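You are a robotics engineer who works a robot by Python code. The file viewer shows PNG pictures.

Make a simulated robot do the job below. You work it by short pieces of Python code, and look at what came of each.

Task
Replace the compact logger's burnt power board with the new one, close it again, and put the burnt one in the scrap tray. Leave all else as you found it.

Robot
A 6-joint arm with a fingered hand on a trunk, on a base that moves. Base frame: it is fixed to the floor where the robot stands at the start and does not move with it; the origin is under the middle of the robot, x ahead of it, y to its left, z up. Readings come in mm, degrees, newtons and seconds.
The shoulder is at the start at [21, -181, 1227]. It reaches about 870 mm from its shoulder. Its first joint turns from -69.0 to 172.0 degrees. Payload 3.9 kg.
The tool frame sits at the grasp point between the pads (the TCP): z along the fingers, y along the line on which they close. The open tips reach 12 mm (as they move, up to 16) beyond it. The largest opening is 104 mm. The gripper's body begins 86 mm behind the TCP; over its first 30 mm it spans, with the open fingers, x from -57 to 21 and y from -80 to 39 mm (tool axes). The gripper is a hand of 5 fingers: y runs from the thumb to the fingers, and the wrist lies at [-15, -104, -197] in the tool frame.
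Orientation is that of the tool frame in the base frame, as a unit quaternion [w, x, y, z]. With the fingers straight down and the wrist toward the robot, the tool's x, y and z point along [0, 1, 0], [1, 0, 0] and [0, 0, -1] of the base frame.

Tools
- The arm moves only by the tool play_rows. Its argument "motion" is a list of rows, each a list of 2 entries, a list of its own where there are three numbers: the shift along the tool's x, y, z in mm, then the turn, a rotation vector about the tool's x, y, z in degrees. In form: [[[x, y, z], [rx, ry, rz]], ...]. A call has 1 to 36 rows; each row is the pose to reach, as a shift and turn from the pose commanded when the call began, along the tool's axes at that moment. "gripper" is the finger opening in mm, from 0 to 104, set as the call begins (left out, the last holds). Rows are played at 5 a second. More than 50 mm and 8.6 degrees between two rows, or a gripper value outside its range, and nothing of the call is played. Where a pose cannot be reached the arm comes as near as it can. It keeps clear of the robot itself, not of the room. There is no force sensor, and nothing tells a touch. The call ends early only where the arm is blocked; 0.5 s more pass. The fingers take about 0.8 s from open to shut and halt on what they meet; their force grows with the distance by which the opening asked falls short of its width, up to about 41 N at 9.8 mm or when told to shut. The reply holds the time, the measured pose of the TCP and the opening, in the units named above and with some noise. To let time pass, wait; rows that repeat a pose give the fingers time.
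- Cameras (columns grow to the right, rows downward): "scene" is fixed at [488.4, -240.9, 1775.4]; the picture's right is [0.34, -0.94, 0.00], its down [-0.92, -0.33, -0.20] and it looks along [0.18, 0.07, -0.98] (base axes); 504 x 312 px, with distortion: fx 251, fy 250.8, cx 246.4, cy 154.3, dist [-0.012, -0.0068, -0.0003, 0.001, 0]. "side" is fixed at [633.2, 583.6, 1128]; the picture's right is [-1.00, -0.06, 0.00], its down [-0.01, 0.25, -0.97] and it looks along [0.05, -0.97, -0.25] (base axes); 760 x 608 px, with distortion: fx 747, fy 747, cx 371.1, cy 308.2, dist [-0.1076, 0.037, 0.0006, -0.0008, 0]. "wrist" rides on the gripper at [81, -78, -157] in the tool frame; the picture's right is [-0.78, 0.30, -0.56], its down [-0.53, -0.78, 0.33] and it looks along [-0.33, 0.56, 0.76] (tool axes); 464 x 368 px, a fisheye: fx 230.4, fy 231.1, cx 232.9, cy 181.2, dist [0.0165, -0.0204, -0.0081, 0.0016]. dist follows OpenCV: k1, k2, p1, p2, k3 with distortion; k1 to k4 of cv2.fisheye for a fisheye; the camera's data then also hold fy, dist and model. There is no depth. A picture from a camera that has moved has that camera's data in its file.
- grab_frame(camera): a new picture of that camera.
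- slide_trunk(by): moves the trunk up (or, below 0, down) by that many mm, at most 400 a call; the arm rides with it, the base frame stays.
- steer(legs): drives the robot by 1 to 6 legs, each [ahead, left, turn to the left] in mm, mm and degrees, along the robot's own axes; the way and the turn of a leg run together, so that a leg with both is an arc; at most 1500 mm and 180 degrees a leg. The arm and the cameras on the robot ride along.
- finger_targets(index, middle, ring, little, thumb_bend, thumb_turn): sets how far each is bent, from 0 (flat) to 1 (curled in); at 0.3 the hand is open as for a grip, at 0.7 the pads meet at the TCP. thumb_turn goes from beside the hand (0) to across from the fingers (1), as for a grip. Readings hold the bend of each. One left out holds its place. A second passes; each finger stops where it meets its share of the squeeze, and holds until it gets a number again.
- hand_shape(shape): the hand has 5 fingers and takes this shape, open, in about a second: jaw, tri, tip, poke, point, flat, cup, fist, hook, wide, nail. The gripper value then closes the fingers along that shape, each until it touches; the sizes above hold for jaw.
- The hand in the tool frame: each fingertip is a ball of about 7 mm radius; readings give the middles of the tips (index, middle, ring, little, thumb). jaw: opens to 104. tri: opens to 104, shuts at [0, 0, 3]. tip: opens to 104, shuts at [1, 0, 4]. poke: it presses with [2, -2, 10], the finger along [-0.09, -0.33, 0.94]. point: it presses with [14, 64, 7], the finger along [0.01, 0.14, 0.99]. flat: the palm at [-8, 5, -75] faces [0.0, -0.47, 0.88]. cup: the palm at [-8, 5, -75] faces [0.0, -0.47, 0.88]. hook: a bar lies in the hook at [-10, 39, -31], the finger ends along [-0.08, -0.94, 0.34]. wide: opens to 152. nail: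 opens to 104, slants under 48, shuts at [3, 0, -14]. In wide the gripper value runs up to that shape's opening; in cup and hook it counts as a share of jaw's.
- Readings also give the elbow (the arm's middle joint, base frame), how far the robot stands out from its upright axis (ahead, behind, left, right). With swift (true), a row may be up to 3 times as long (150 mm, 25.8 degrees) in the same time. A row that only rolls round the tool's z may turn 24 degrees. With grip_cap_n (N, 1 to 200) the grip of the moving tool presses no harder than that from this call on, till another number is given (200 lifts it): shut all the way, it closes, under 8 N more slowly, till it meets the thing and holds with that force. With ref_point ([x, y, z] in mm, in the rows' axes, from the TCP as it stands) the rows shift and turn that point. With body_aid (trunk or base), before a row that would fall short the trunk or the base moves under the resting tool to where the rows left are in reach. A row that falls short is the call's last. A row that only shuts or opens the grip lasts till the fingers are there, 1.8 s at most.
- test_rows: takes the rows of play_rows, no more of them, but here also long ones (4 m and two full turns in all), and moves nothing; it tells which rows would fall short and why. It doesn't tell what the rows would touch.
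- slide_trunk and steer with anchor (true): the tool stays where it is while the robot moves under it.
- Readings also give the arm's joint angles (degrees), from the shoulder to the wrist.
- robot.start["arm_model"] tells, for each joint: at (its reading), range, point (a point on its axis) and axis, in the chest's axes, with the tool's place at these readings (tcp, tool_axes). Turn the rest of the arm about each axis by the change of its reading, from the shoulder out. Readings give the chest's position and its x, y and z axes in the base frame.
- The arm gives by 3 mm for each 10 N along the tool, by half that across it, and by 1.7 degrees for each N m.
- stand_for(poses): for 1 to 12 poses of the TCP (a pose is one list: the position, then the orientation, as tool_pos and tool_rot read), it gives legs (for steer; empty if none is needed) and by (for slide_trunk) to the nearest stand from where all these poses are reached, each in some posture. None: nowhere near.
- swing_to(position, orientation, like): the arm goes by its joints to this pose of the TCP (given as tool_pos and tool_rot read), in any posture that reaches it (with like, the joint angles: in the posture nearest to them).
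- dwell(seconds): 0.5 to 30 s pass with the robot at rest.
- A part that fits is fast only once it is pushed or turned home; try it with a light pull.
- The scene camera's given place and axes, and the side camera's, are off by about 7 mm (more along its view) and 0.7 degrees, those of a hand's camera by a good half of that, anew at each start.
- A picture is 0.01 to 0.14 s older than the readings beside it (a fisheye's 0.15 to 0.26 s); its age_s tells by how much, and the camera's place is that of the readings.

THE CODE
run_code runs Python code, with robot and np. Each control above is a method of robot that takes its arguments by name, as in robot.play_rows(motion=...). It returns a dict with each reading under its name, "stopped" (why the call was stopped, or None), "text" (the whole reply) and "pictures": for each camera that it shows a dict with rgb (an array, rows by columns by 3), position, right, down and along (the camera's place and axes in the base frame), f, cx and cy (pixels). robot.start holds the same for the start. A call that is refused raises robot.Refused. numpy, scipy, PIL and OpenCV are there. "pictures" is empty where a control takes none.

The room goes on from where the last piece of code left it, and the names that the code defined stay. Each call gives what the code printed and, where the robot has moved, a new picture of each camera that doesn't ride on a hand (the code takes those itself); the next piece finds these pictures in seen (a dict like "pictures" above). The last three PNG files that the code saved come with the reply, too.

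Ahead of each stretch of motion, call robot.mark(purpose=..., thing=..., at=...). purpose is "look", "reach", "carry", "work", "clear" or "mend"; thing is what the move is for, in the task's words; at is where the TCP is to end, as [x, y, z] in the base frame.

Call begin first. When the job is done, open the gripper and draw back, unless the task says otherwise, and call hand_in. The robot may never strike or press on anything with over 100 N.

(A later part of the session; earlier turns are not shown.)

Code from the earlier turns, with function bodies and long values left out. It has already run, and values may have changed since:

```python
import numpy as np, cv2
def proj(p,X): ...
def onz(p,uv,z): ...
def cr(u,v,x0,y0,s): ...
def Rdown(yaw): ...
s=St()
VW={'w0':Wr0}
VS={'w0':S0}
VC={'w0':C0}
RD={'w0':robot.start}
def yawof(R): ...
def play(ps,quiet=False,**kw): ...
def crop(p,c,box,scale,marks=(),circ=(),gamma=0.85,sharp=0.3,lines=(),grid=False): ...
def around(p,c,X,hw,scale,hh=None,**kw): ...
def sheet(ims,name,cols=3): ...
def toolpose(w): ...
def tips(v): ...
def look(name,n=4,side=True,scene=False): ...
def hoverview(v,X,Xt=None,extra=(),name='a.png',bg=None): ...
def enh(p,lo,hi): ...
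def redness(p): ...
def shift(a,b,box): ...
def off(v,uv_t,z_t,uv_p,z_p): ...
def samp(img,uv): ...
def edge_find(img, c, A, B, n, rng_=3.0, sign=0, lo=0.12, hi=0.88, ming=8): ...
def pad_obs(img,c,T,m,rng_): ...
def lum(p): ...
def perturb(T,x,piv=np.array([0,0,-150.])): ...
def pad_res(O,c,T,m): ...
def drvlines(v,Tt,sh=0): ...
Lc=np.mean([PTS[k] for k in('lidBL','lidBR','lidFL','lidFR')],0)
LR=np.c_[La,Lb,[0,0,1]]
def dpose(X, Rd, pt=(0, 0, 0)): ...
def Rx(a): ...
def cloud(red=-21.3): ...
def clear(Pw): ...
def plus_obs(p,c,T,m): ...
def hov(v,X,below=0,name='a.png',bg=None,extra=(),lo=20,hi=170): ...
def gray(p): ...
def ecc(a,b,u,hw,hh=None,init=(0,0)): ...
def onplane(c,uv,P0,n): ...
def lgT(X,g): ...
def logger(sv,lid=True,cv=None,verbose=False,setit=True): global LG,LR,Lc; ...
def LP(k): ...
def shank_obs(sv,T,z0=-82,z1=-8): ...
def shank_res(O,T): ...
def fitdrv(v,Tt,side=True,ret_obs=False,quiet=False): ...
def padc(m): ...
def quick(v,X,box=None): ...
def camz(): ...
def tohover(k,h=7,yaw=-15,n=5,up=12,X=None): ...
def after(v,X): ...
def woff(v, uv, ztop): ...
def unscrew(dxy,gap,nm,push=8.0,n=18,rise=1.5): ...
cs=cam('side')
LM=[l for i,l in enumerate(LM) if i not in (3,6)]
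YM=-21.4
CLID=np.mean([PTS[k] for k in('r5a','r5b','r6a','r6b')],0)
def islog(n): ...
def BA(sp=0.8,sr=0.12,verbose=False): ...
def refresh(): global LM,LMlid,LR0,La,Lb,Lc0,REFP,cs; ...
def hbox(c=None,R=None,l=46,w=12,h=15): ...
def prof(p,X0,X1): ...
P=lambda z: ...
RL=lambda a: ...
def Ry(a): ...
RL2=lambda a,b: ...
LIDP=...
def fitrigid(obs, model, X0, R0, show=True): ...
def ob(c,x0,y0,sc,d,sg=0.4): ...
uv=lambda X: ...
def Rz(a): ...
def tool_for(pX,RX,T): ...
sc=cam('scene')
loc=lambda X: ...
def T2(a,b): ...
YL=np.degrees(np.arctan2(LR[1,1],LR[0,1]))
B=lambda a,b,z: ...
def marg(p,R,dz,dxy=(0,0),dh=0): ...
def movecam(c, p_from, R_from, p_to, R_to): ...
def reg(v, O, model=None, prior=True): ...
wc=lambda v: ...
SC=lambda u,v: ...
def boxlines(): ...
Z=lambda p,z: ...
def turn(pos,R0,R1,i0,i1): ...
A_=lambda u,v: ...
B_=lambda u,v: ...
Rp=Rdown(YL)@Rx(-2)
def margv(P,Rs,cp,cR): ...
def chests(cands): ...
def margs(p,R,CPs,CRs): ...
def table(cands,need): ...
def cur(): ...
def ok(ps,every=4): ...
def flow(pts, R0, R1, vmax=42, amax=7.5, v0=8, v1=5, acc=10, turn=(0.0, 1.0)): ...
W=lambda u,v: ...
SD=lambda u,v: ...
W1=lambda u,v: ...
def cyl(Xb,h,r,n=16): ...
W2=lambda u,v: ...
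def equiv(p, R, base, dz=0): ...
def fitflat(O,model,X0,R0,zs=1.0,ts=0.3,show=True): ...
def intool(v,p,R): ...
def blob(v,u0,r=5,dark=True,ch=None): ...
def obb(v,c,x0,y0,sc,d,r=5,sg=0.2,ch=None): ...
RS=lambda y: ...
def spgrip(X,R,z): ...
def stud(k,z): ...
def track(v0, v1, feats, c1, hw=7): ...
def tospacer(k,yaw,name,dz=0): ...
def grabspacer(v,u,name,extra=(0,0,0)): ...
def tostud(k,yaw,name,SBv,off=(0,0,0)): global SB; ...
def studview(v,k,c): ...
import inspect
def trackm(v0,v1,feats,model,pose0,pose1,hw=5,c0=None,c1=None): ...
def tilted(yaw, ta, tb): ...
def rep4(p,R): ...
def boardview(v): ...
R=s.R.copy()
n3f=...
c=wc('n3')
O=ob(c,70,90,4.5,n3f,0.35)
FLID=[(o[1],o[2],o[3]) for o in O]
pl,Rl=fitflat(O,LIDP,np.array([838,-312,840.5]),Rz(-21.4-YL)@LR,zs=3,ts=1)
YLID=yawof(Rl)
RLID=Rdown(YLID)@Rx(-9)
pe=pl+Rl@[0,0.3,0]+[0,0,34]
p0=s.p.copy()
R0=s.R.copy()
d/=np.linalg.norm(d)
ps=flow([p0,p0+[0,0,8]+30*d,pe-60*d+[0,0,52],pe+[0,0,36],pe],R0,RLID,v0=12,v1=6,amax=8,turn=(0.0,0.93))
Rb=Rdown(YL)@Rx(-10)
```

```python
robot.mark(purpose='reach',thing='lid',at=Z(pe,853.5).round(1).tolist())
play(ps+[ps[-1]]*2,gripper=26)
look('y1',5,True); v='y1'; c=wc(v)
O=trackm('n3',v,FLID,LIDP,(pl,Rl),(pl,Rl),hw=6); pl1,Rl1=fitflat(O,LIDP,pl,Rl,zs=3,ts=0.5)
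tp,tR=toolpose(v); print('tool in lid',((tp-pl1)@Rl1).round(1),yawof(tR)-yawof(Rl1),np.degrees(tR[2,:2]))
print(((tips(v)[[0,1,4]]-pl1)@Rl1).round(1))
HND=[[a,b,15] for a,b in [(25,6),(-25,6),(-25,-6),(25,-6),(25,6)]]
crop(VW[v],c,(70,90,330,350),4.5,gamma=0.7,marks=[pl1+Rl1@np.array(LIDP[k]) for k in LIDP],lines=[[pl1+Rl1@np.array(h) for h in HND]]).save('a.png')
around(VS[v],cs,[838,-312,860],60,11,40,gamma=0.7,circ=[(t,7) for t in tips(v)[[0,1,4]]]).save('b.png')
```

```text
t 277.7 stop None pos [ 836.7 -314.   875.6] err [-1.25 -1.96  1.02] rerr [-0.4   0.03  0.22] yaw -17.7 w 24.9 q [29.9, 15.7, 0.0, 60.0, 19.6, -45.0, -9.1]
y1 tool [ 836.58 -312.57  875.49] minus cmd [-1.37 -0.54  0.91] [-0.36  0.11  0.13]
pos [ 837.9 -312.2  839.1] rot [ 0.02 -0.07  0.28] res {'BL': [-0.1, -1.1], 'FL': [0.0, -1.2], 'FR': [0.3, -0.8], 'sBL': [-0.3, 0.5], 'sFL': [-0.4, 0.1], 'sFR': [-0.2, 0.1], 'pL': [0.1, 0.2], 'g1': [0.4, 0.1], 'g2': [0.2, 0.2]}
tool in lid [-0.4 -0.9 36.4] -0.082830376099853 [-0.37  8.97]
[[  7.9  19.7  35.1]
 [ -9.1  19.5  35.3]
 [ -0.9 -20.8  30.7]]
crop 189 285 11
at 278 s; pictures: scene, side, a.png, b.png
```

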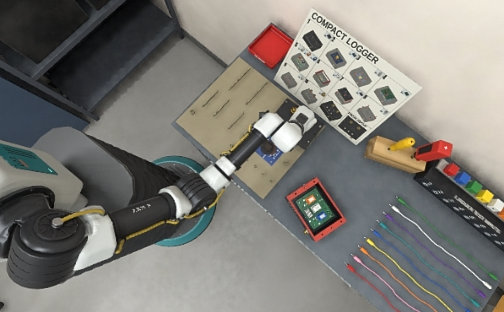

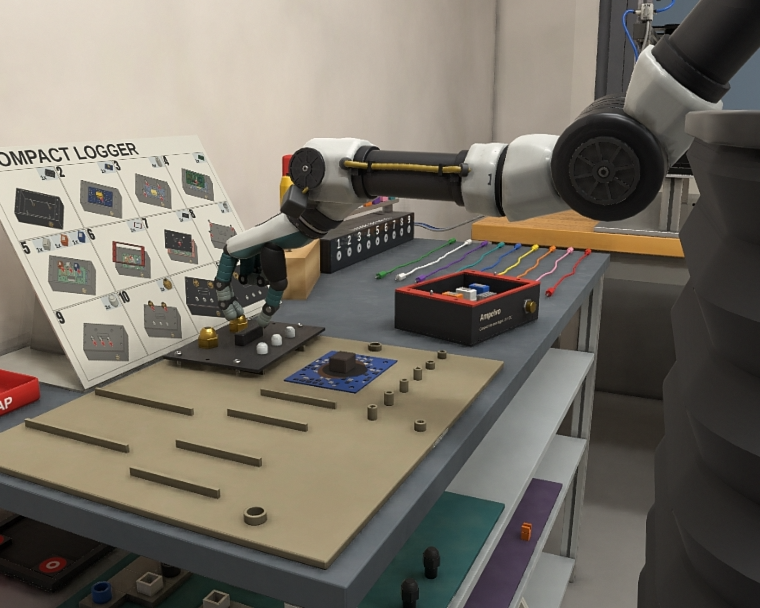

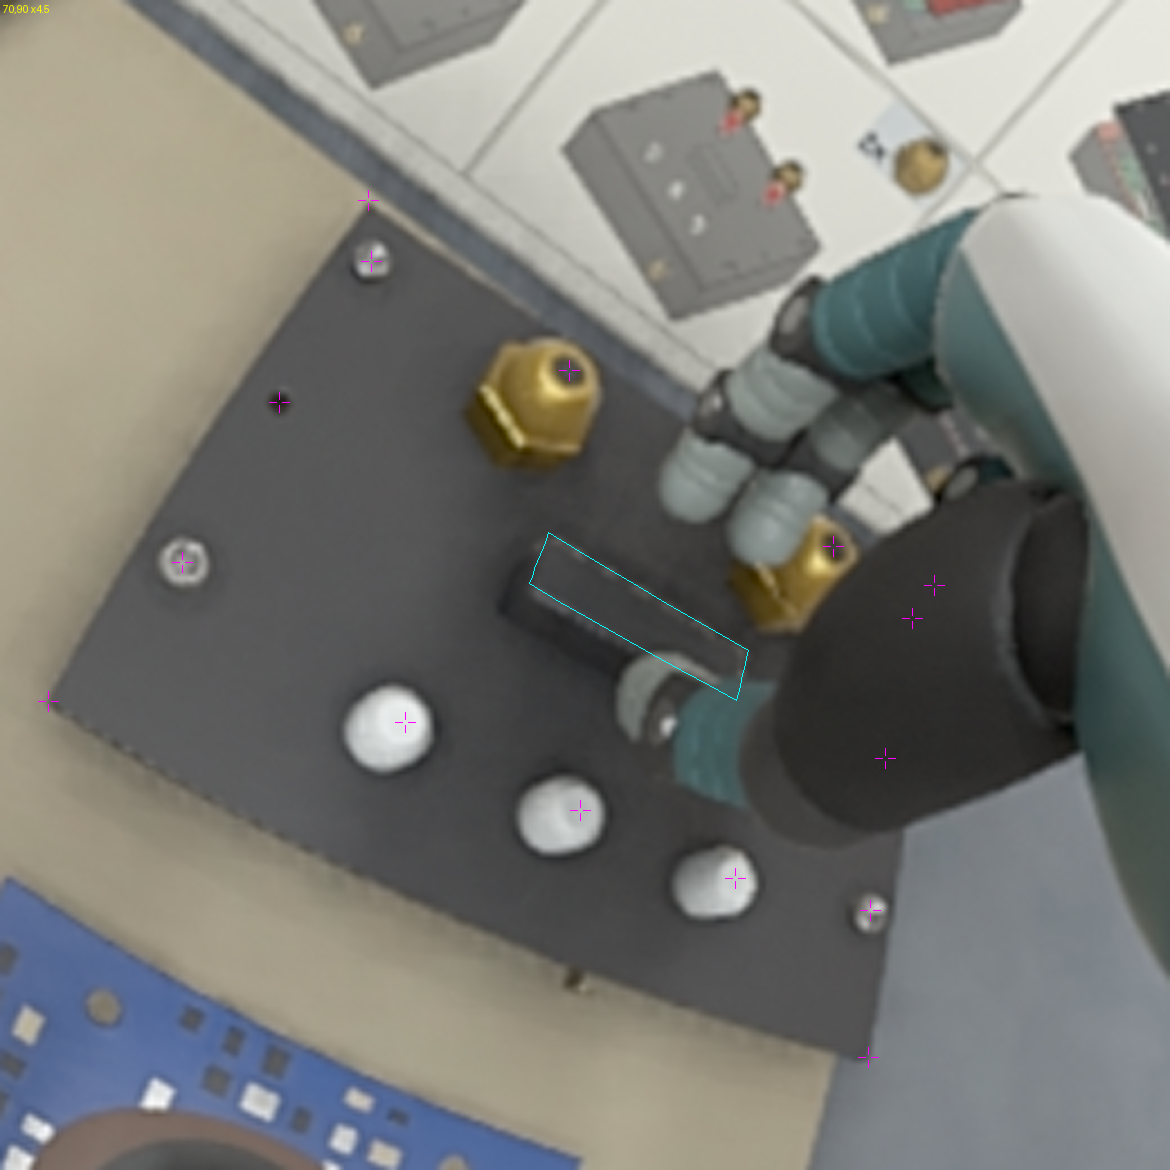

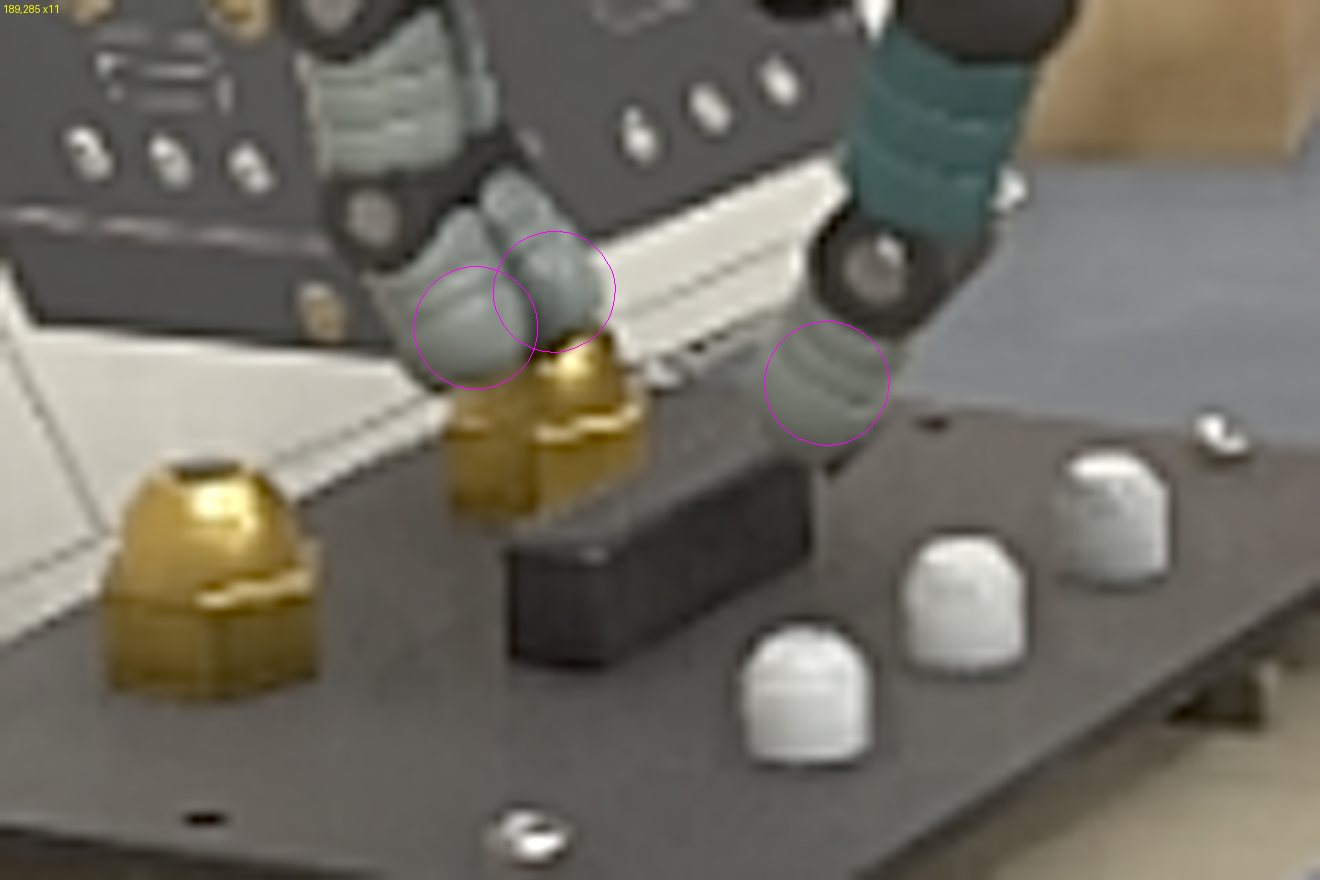

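```python
R=s.R.copy(); pg_=s.p+Rl1@[0.6,0.9,0]+[0,0,-22.4]
robot.mark(purpose='reach',thing='lid',at=pg_.round(1).tolist())
play([(pg_+[0,0,d],R) for d in (15,7,2,0)])
play([(pg_-[0,0,0.6],R)]+[(pg_-[0,0,1.3],R)]*8,gripper=2,grip_cap_n=13)
FL1=[(o[1],o[2],o[3]) for o in O]
def lidview(v,P,ts=0.5,zs=3):
    c=wc(v); O=trackm('y1',v,FL1,LIDP,(pl1,Rl1),P,hw=6); p,R=fitflat(O,LIDP,*P,zs=zs,ts=ts)
    tp,tR=toolpose(v); print('tool in lid',((tp-p)@R).round(1),'yaw diff',round(yawof(tR)-yawof(R),2),'lid tilt',np.degrees(R[2,:2]).round(2),'tool tilt',np.degrees(tR[2,:2]).round(2))
    print(((tips(v)[[0,1,4]]-p)@R).round(1).tolist())
    crop(VW[v],c,(70,70,330,350),4,gamma=0.7,marks=[p+R@np.array(LIDP[k]) for k in LIDP],lines=[[p+R@np.array(h) for h in HND]]).save('a.png')
    around(VS[v],cs,p+[0,0,8],90,9,40,gamma=0.7).save('b.png')
    return p,R
look('y2',4,True); pl2,Rl2=lidview('y2',(pl1,Rl1))
```

```text
t 278.8 stop None pos [ 839.1 -312.6  857. ] err [ 0.11 -0.86  4.81] rerr [-0.4   0.03  0.22] yaw -17.7 w 25.2 q [31.3, 15.0, 0.0, 54.4, 20.3, -40.8, -11.2]
t 281.4 stop None pos [ 838.3 -314.5  854.8] err [-0.69 -2.76  3.91] rerr [-0.5  -0.2   0.06] yaw -17.8 w 9.4 q [31.2, 15.0, 0.0, 54.1, 20.4, -40.5, -11.4]
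y2 tool [ 837.89 -312.89  854.73] minus cmd [-1.09 -1.15  3.84] [-0.47 -0.16  0.11]
pos [ 837.1 -312.4  840.9] rot [ 0.09 -0.21  0.37] res {'BL': [-0.1, -1.7], 'FL': [0.0, -0.4], 'sBL': [-0.4, 0.4], 'sFR': [0.0, -0.0], 'pL': [-0.0, 0.6], 'g1': [0.6, 0.1]}
tool in lid [-0.   1.  13.8] yaw diff -0.48 lid tilt [0.68 0.49] tool tilt [-0.4   9.25]
[[8.9, 11.6, 11.0], [-9.0, 11.9, 12.1], [0.4, -12.6, 9.7]]
crop 160 294 9
at 281 s; pictures: scene, side, a.png, b.png
```

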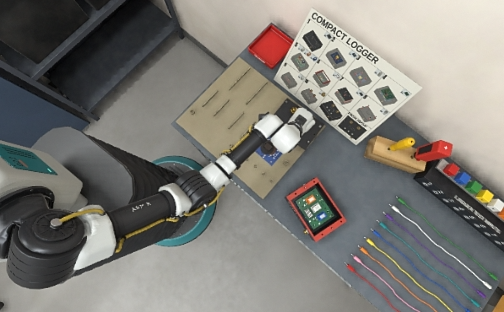

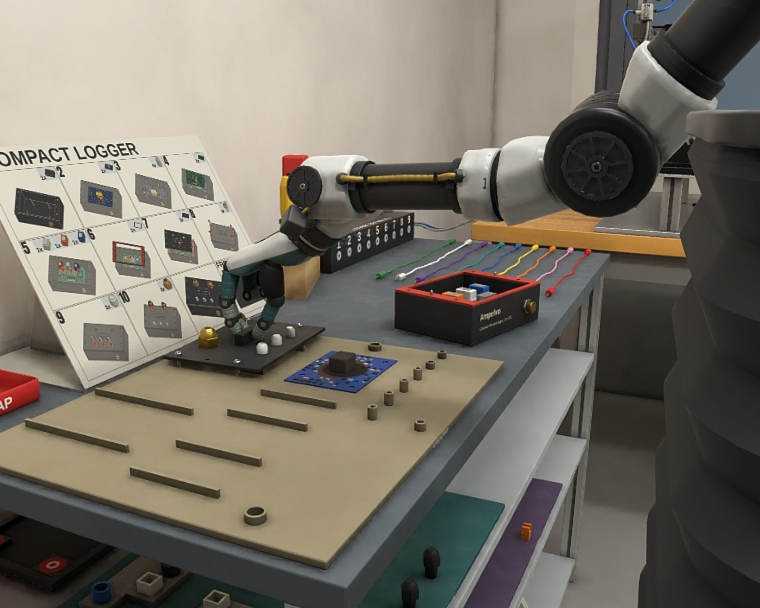

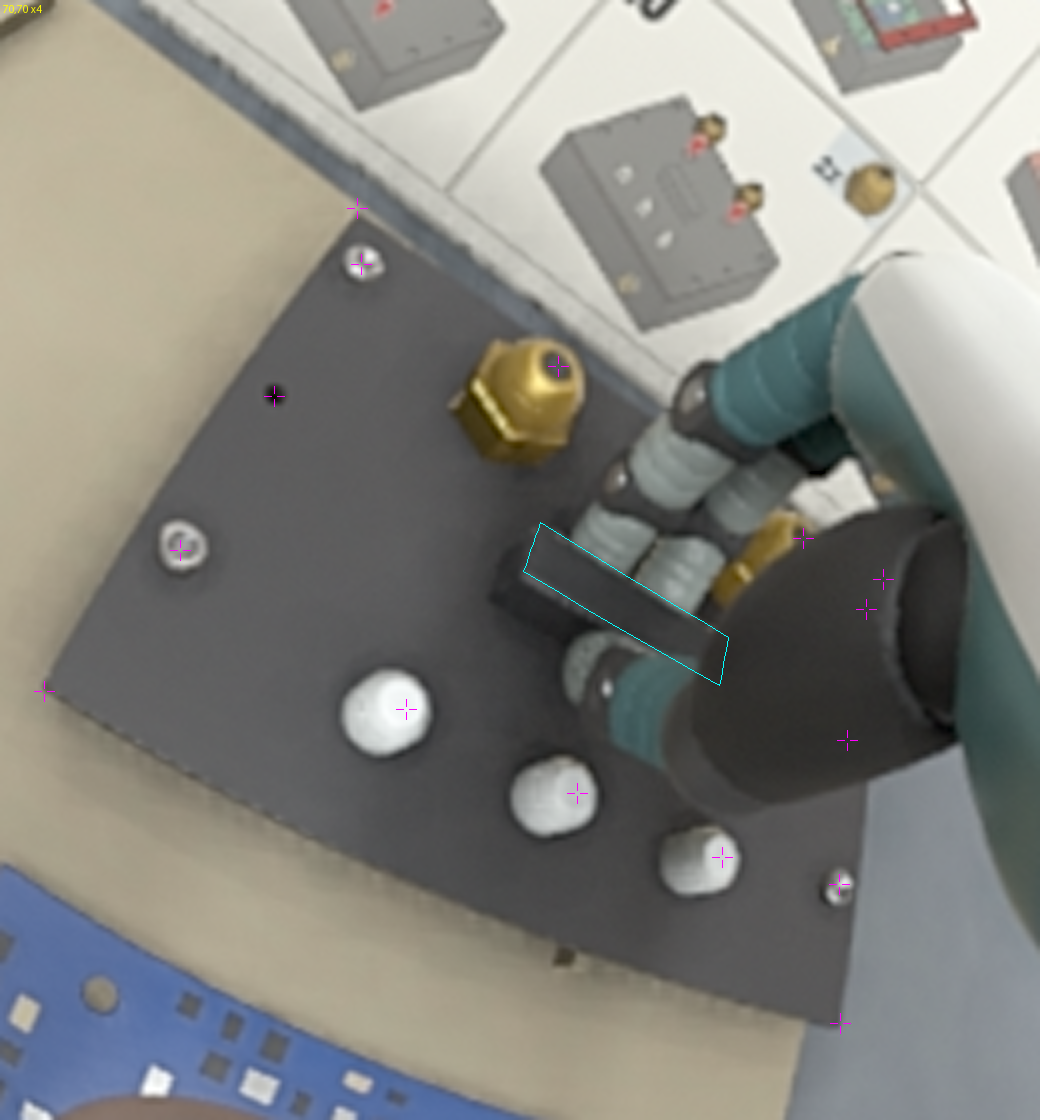

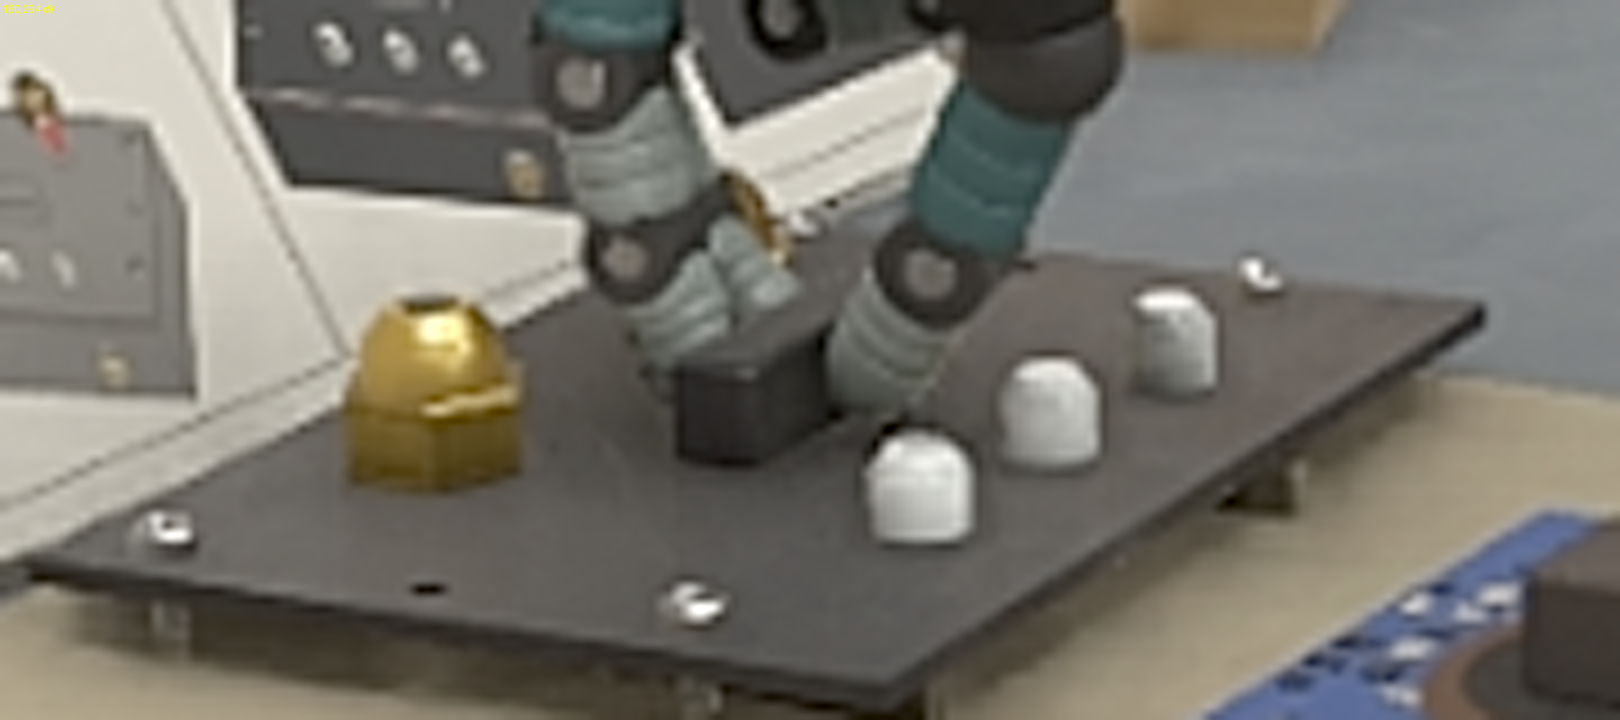

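```python
R=s.R.copy(); p0=s.p.copy()
play([(p0+[0,0,1.5],R)]+[(p0+[0,0,2.5],R)]*3)
print(s.last['fingertips'],s.last['bend'])
for k in ['m5','m6','m7','m11','n1','n2','y2']: print(k,RD[k]['width'],RD[k]['bend'])
print([ (round(l[2]['clock'],1),l[2]['width']) for l in s.log if l[2]['shape']=='tri' and l[2]['width']<16][:16])
```

```text
t 282.3 stop None pos [ 838.7 -314.2  855. ] err [-0.29 -2.46  1.61] rerr [-0.38  0.03  0.06] yaw -17.8 w 8.9 q [31.3, 14.9, 0.0, 54.2, 20.2, -40.7, -11.2]
[[9.1, 10.0, 4.2], [-9.5, 10.5, 4.9], [-24.4, -5.2, -65.4], [-37.4, -5.8, -69.9], [-0.1, -14.7, 2.9]] [0.68, 0.68, 1.0, 1.0, 0.65, 1.0]
m5 29.1 [0.59, 0.59, 0.95, 0.96, 0.59, 1.0]
m6 5.2 [0.69, 0.69, 0.99, 1.0, 0.67, 1.0]
m7 2.5 [0.68, 0.68, 1.0, 1.0, 0.69, 1.0]
m11 4.7 [0.67, 0.69, 1.0, 1.0, 0.69, 1.0]
n1 2.6 [0.67, 0.68, 1.0, 1.0, 0.69, 1.0]
n2 2.7 [0.67, 0.68, 1.0, 1.0, 0.69, 1.0]
y2 9.4 [0.67, 0.68, 1.0, 1.0, 0.65, 1.0]
[(105.6, 1.4), (107.4, 0.0), (109.4, 0.0), (112.6, 14.1), (114.3, 4.2), (115.2, 12.4), (118.6, 5.2), (119.8, 2.5), (121.1, 2.9), (122.6, 2.6), (124.3, 4.7), (129.2, 2.6), (130.5, 2.7), (199.6, 6.3), (201.6, 5.7), (205.2, 5.5)]
at 282 s; pictures: scene, side
```

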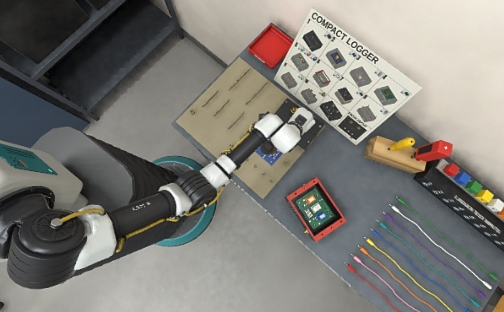

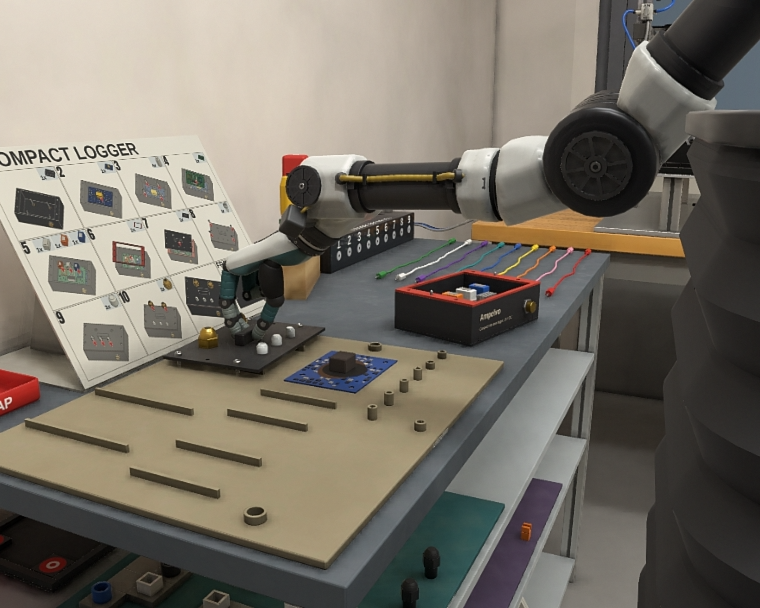

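```python
R=s.R.copy(); p0=s.p.copy()
play([(p0+[0,0,1.0],R)]+[(p0+[0,0,1.6],R)]*4)
print(s.last['fingertips'],s.last['bend'])
look('y3',4,True); pl3,Rl3=lidview('y3',(pl2,Rl2))
```

```text
t 283.4 stop None pos [ 838.4 -313.3  854.9] err [-0.59 -1.56 -0.09] rerr [-0.45  0.12  0.05] yaw -17.8 w 8.8 q [31.3, 14.9, 0.0, 54.3, 20.2, -40.9, -11.1]
[[8.1, 10.1, 4.1], [-9.1, 8.3, 4.1], [-24.5, -3.8, -64.9], [-37.4, -5.1, -70.3], [-0.1, -14.7, 2.9]] [0.68, 0.68, 1.0, 1.0, 0.64, 1.0]
y3 tool [ 839.22 -312.91  854.61] minus cmd [ 0.24 -1.17 -0.38] [-0.39  0.15  0.11]
pos [ 837.5 -312.4  840.4] rot [-0.04 -0.12 -0.07] res {'BL': [0.0, -1.8], 'FL': [-0.1, -0.2], 'FR': [0.2, -0.2], 'sBL': [-0.3, 0.6], 'sFR': [-0.1, 0.1], 'pL': [-0.0, 0.3], 'g1': [0.6, 0.1]}
tool in lid [ 0.2  1.9 14.2] yaw diff -0.4 lid tilt [0.68 0.62] tool tilt [-0.42  8.94]
[[8.2, 12.5, 11.4], [-9.0, 10.6, 11.5], [0.1, -12.2, 9.2]]
crop 160 294 9
at 283 s; pictures: scene, side, a.png, b.png
```

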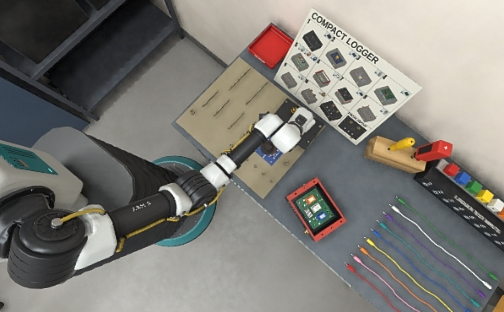

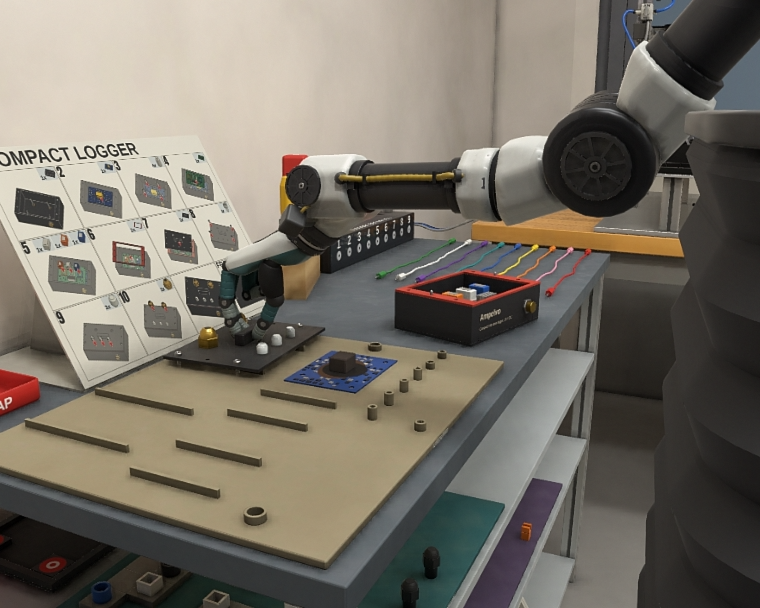

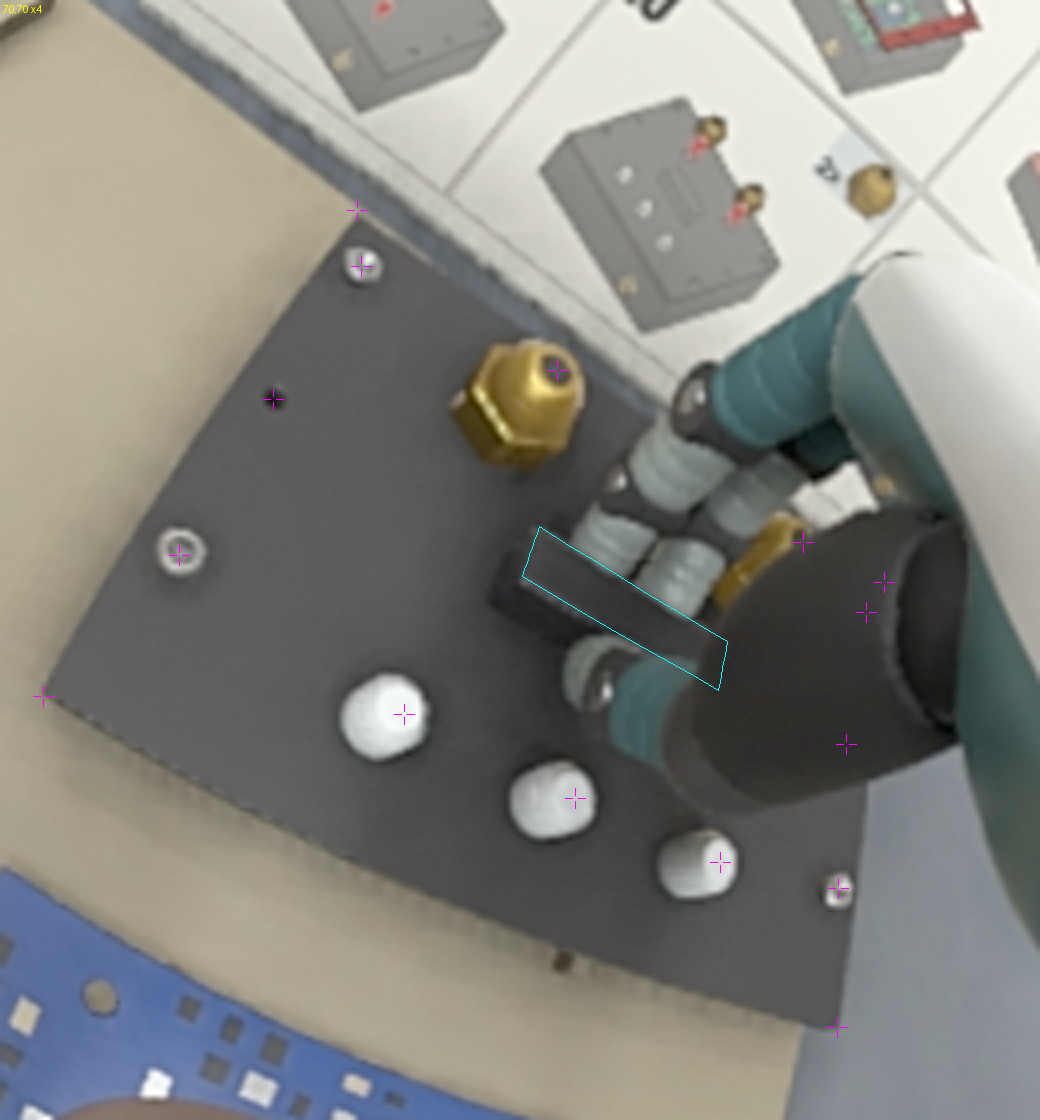

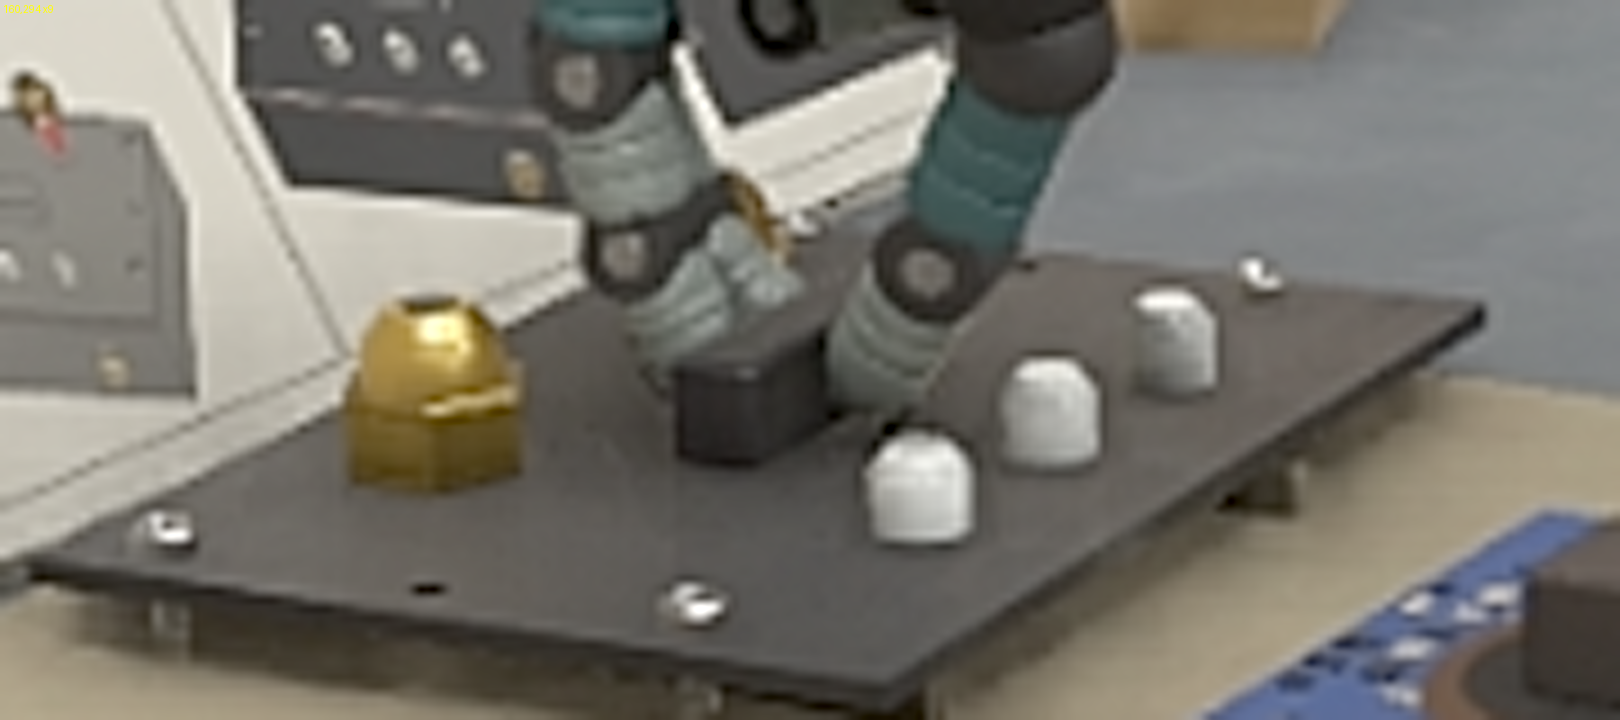

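```python
R=s.R.copy(); p0=s.p.copy()
robot.mark(purpose='carry',thing='lid',at=(p0+[0,0,9]).round(1).tolist())
play([(p0+[0,0,z],R) for z in (1,2,3,4.5,6.5,9,9,9)])
print(s.last['fingertips'],s.last['bend'])
look('y4',4,True); pl4,Rl4=lidview('y4',(pl3+[0,0,7],Rl3),ts=4,zs=5)
```

```text
t 285.5 stop None pos [ 838.3 -315.3  865. ] err [-0.69 -3.56  1.01] rerr [-0.45  0.12 -0.04] yaw -17.9 w 8.6 q [30.8, 15.3, 0.0, 56.9, 19.8, -42.9, -10.2]
[[8.1, 10.1, 4.1], [-9.1, 8.3, 4.1], [-24.5, -3.8, -64.9], [-37.4, -5.1, -70.3], [0.3, -14.7, 3.0]] [0.68, 0.69, 1.0, 1.0, 0.64, 1.0]
y4 tool [ 838.19 -314.66  865.8 ] minus cmd [-0.8  -2.92  1.81] [-0.41  0.18  0.03]
pos [ 836.5 -314.2  849. ] rot [-0.83  1.49 -1.89] res {'FL': [0.0, 0.0], 'FR': [-0.0, -0.0]}
tool in lid [-0.   1.5 16.9] yaw diff 1.42 lid tilt [-0.58 -0.54] tool tilt [-0.45  8.92]
[[8.3, 12.0, 14.5], [-8.9, 10.6, 14.2], [-0.0, -12.5, 11.5]]
crop 160 287 9
at 286 s; pictures: scene, side, a.png, b.png
```

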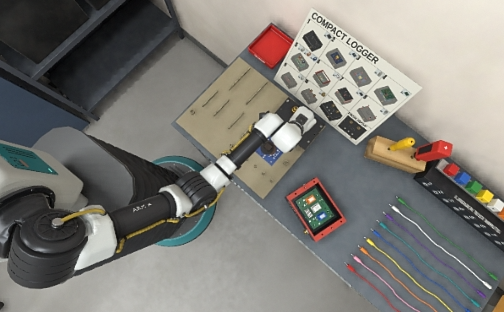

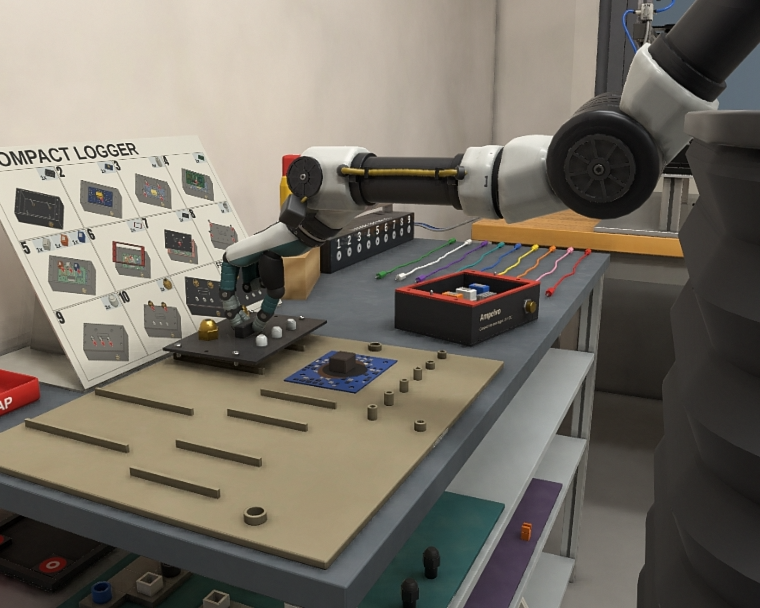

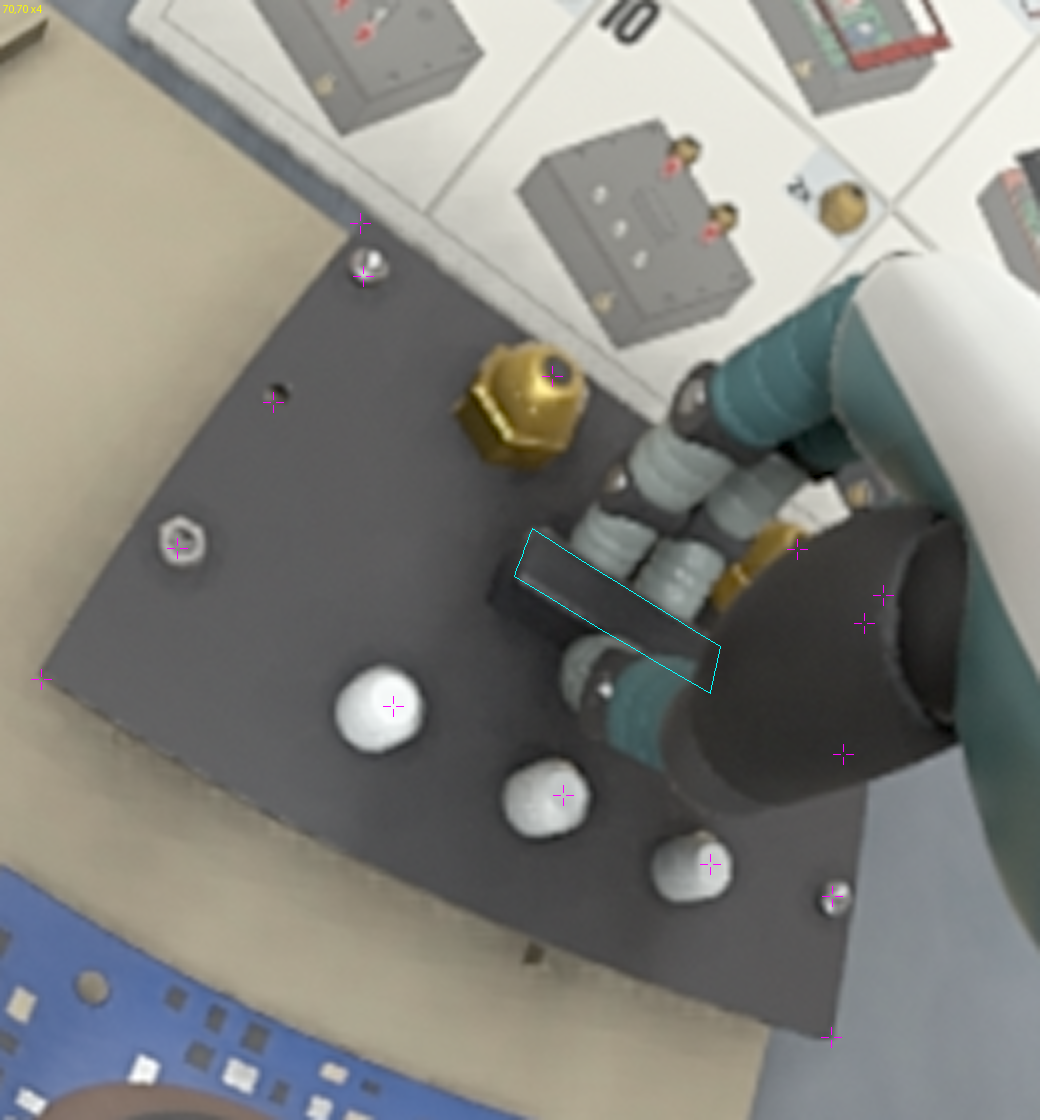

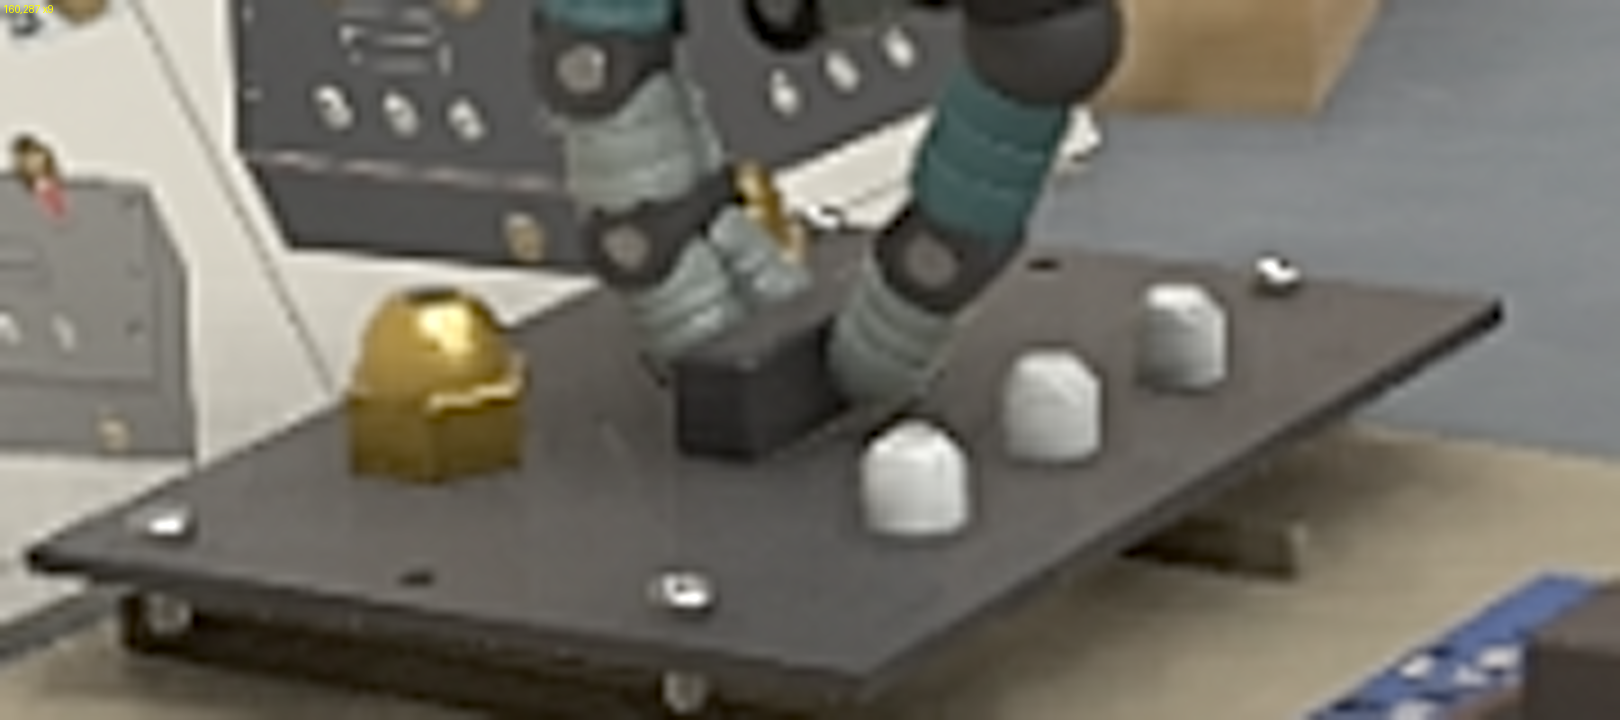

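```python
v='y4'; c=wc(v)
def lidobs(v,c,P):
    O=[]
    for k,dark,r in [('pL',True,4.5),('g1',True,4.2),('sBL',False,6.5),('sFL',False,8),('sFR',False,6),('b1',False,14),('b2',False,13),('b3',False,12)]:
        u=proj(c,P[0]+P[1]@np.array(LM[k]))[0]; 
        if k[0] in 'sb':
            f=VW[v]['f32'].mean(2)
            for it in range(5):
                x,y=int(round(u[0])),int(round(u[1])); Rr=int(r)+3; yy,xx=np.mgrid[y-Rr:y+Rr+1,x-Rr:x+Rr+1]; d=np.hypot(xx-u[0],yy-u[1]); Pp=f[y-Rr:y+Rr+1,x-Rr:x+Rr+1]
                bg=np.percentile(Pp[(d>r-0.5)&(d<r+1.5)],40); w=np.clip((Pp-bg-12)/30,0,1)*(d<=r)
                m=cv2.morphologyEx(w.astype(np.float32),cv2.MORPH_CLOSE,np.ones((5,5),np.uint8)); w=np.maximum(w,m*(d<=r-2))
                u=np.array([(w*xx).sum(),(w*yy).sum()])/w.sum()
        else: u=blob(v,u,r,dark)
        O.append((c,k,u,0.35 if k[0]=='s' else 0.2))
    return O
LM=dict(LIDP); LM.update(b1=[36.1,-40.6,7],b2=[0.3,-40.6,7],b3=[-35.6,-40.6,7])
for vv,P in [('m5',(Lc,LR)),('m6',(Lc,LR)),('y1',(pl1,Rl1)),('y2',(pl2,Rl2)),('y3',(pl3,Rl3)),('y4',(pl4,Rl4))]:
    cc=wc(vv); O=lidobs(vv,cc,P); p,R=fitflat(O,LM,*P,zs=5,ts=3); tp,tR=toolpose(vv)
    print(vv,'tool in lid',((tp-p)@R).round(1),'yaw diff',round(yawof(tR)-yawof(R),2),'lid tilt',np.degrees(R[2,:2]).round(2))
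crop(VW[v],c,(70,70,330,350),4,gamma=0.7,marks=[p+R@np.array(LM[k]) for k in LM],lines=[[p+R@np.array(h) for h in HND]]).save('a.png')
```

```text
pos [ 549.8 -469.5  884.2] rot [-2.21  0.3  -0.82] res {'pL': [0.7, -0.1], 'g1': [0.1, -0.1], 'sBL': [-0.3, 2.5], 'sFL': [-2.2, 1.0], 'sFR': [-4.4, 0.2], 'b1': [-0.5, -0.1], 'b2': [0.1, 0.1], 'b3': [0.1, -0.3]}
m5 tool in lid [ 0.7  1.9 11.6] yaw diff 1.29 lid tilt [-1.92  1.13]
pos [ 551.4 -470.7  885.9] rot [-0.66  0.   -0.35] res {'pL': [1.1, 0.2], 'g1': [0.3, -1.0], 'sBL': [-1.2, 0.9], 'sFL': [-3.0, -0.1], 'sFR': [-4.2, 0.0], 'b1': [-0.4, -0.1], 'b2': [0.3, 0.4], 'b3': [-0.0, -0.2]}
m6 tool in lid [-0.   1.2  9.9] yaw diff 0.8 lid tilt [-0.52  0.41]
pos [ 837.3 -311.9  840.4] rot [-2.14 -0.71 -0.81] res {'pL': [-0.1, 0.2], 'g1': [0.2, -0.3], 'sBL': [0.2, 0.6], 'sFL': [-1.0, 0.0], 'sFR': [-1.5, 0.0], 'b1': [-0.1, 0.0], 'b2': [0.2, -0.1], 'b3': [-0.0, 0.0]}
y1 tool in lid [-1.6  0.6 35.1] yaw diff 0.69 lid tilt [-1.29  1.65]
pos [ 836.4 -311.9  842.4] rot [-2.2   0.19 -1.38] res {'pL': [-0.1, 0.2], 'g1': [0.3, -0.4], 'sBL': [0.3, 0.9], 'sFL': [-1.6, 0.2], 'sFR': [-1.3, 0.6], 'b1': [-0.1, -0.2], 'b2': [0.5, 0.1], 'b3': [-0.1, -0.3]}
y2 tool in lid [-0.8  1.9 12.3] yaw diff 0.87 lid tilt [-1.48  0.98]
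pos [ 837.2 -312.2  841.5] rot [-2.37 -0.01 -1.3 ] res {'pL': [-0.0, 0.1], 'g1': [0.1, -0.6], 'sBL': [0.4, 1.1], 'sFL': [-1.2, 0.0], 'sFR': [-0.7, 0.3], 'b1': [-0.0, -0.0], 'b2': [0.2, 0.1], 'b3': [-0.0, -0.2]}
y3 tool in lid [-0.4  2.4 13.1] yaw diff 0.86 lid tilt [-1.58  1.36]
pos [ 836.2 -314.1  852.4] rot [-2.36 -1.51 -1.14] res {'pL': [-0.3, 1.1], 'g1': [0.6, -0.4], 'sBL': [1.1, 1.0], 'sFL': [-1.1, -0.1], 'sFR': [-1.3, 0.4], 'b1': [-0.1, -0.0], 'b2': [0.3, 0.1], 'b3': [-0.0, -0.4]}
y4 tool in lid [-0.4  2.4 13.3] yaw diff 2.54 lid tilt [-2.28  1.69]
at 286 s; pictures: a.png
```

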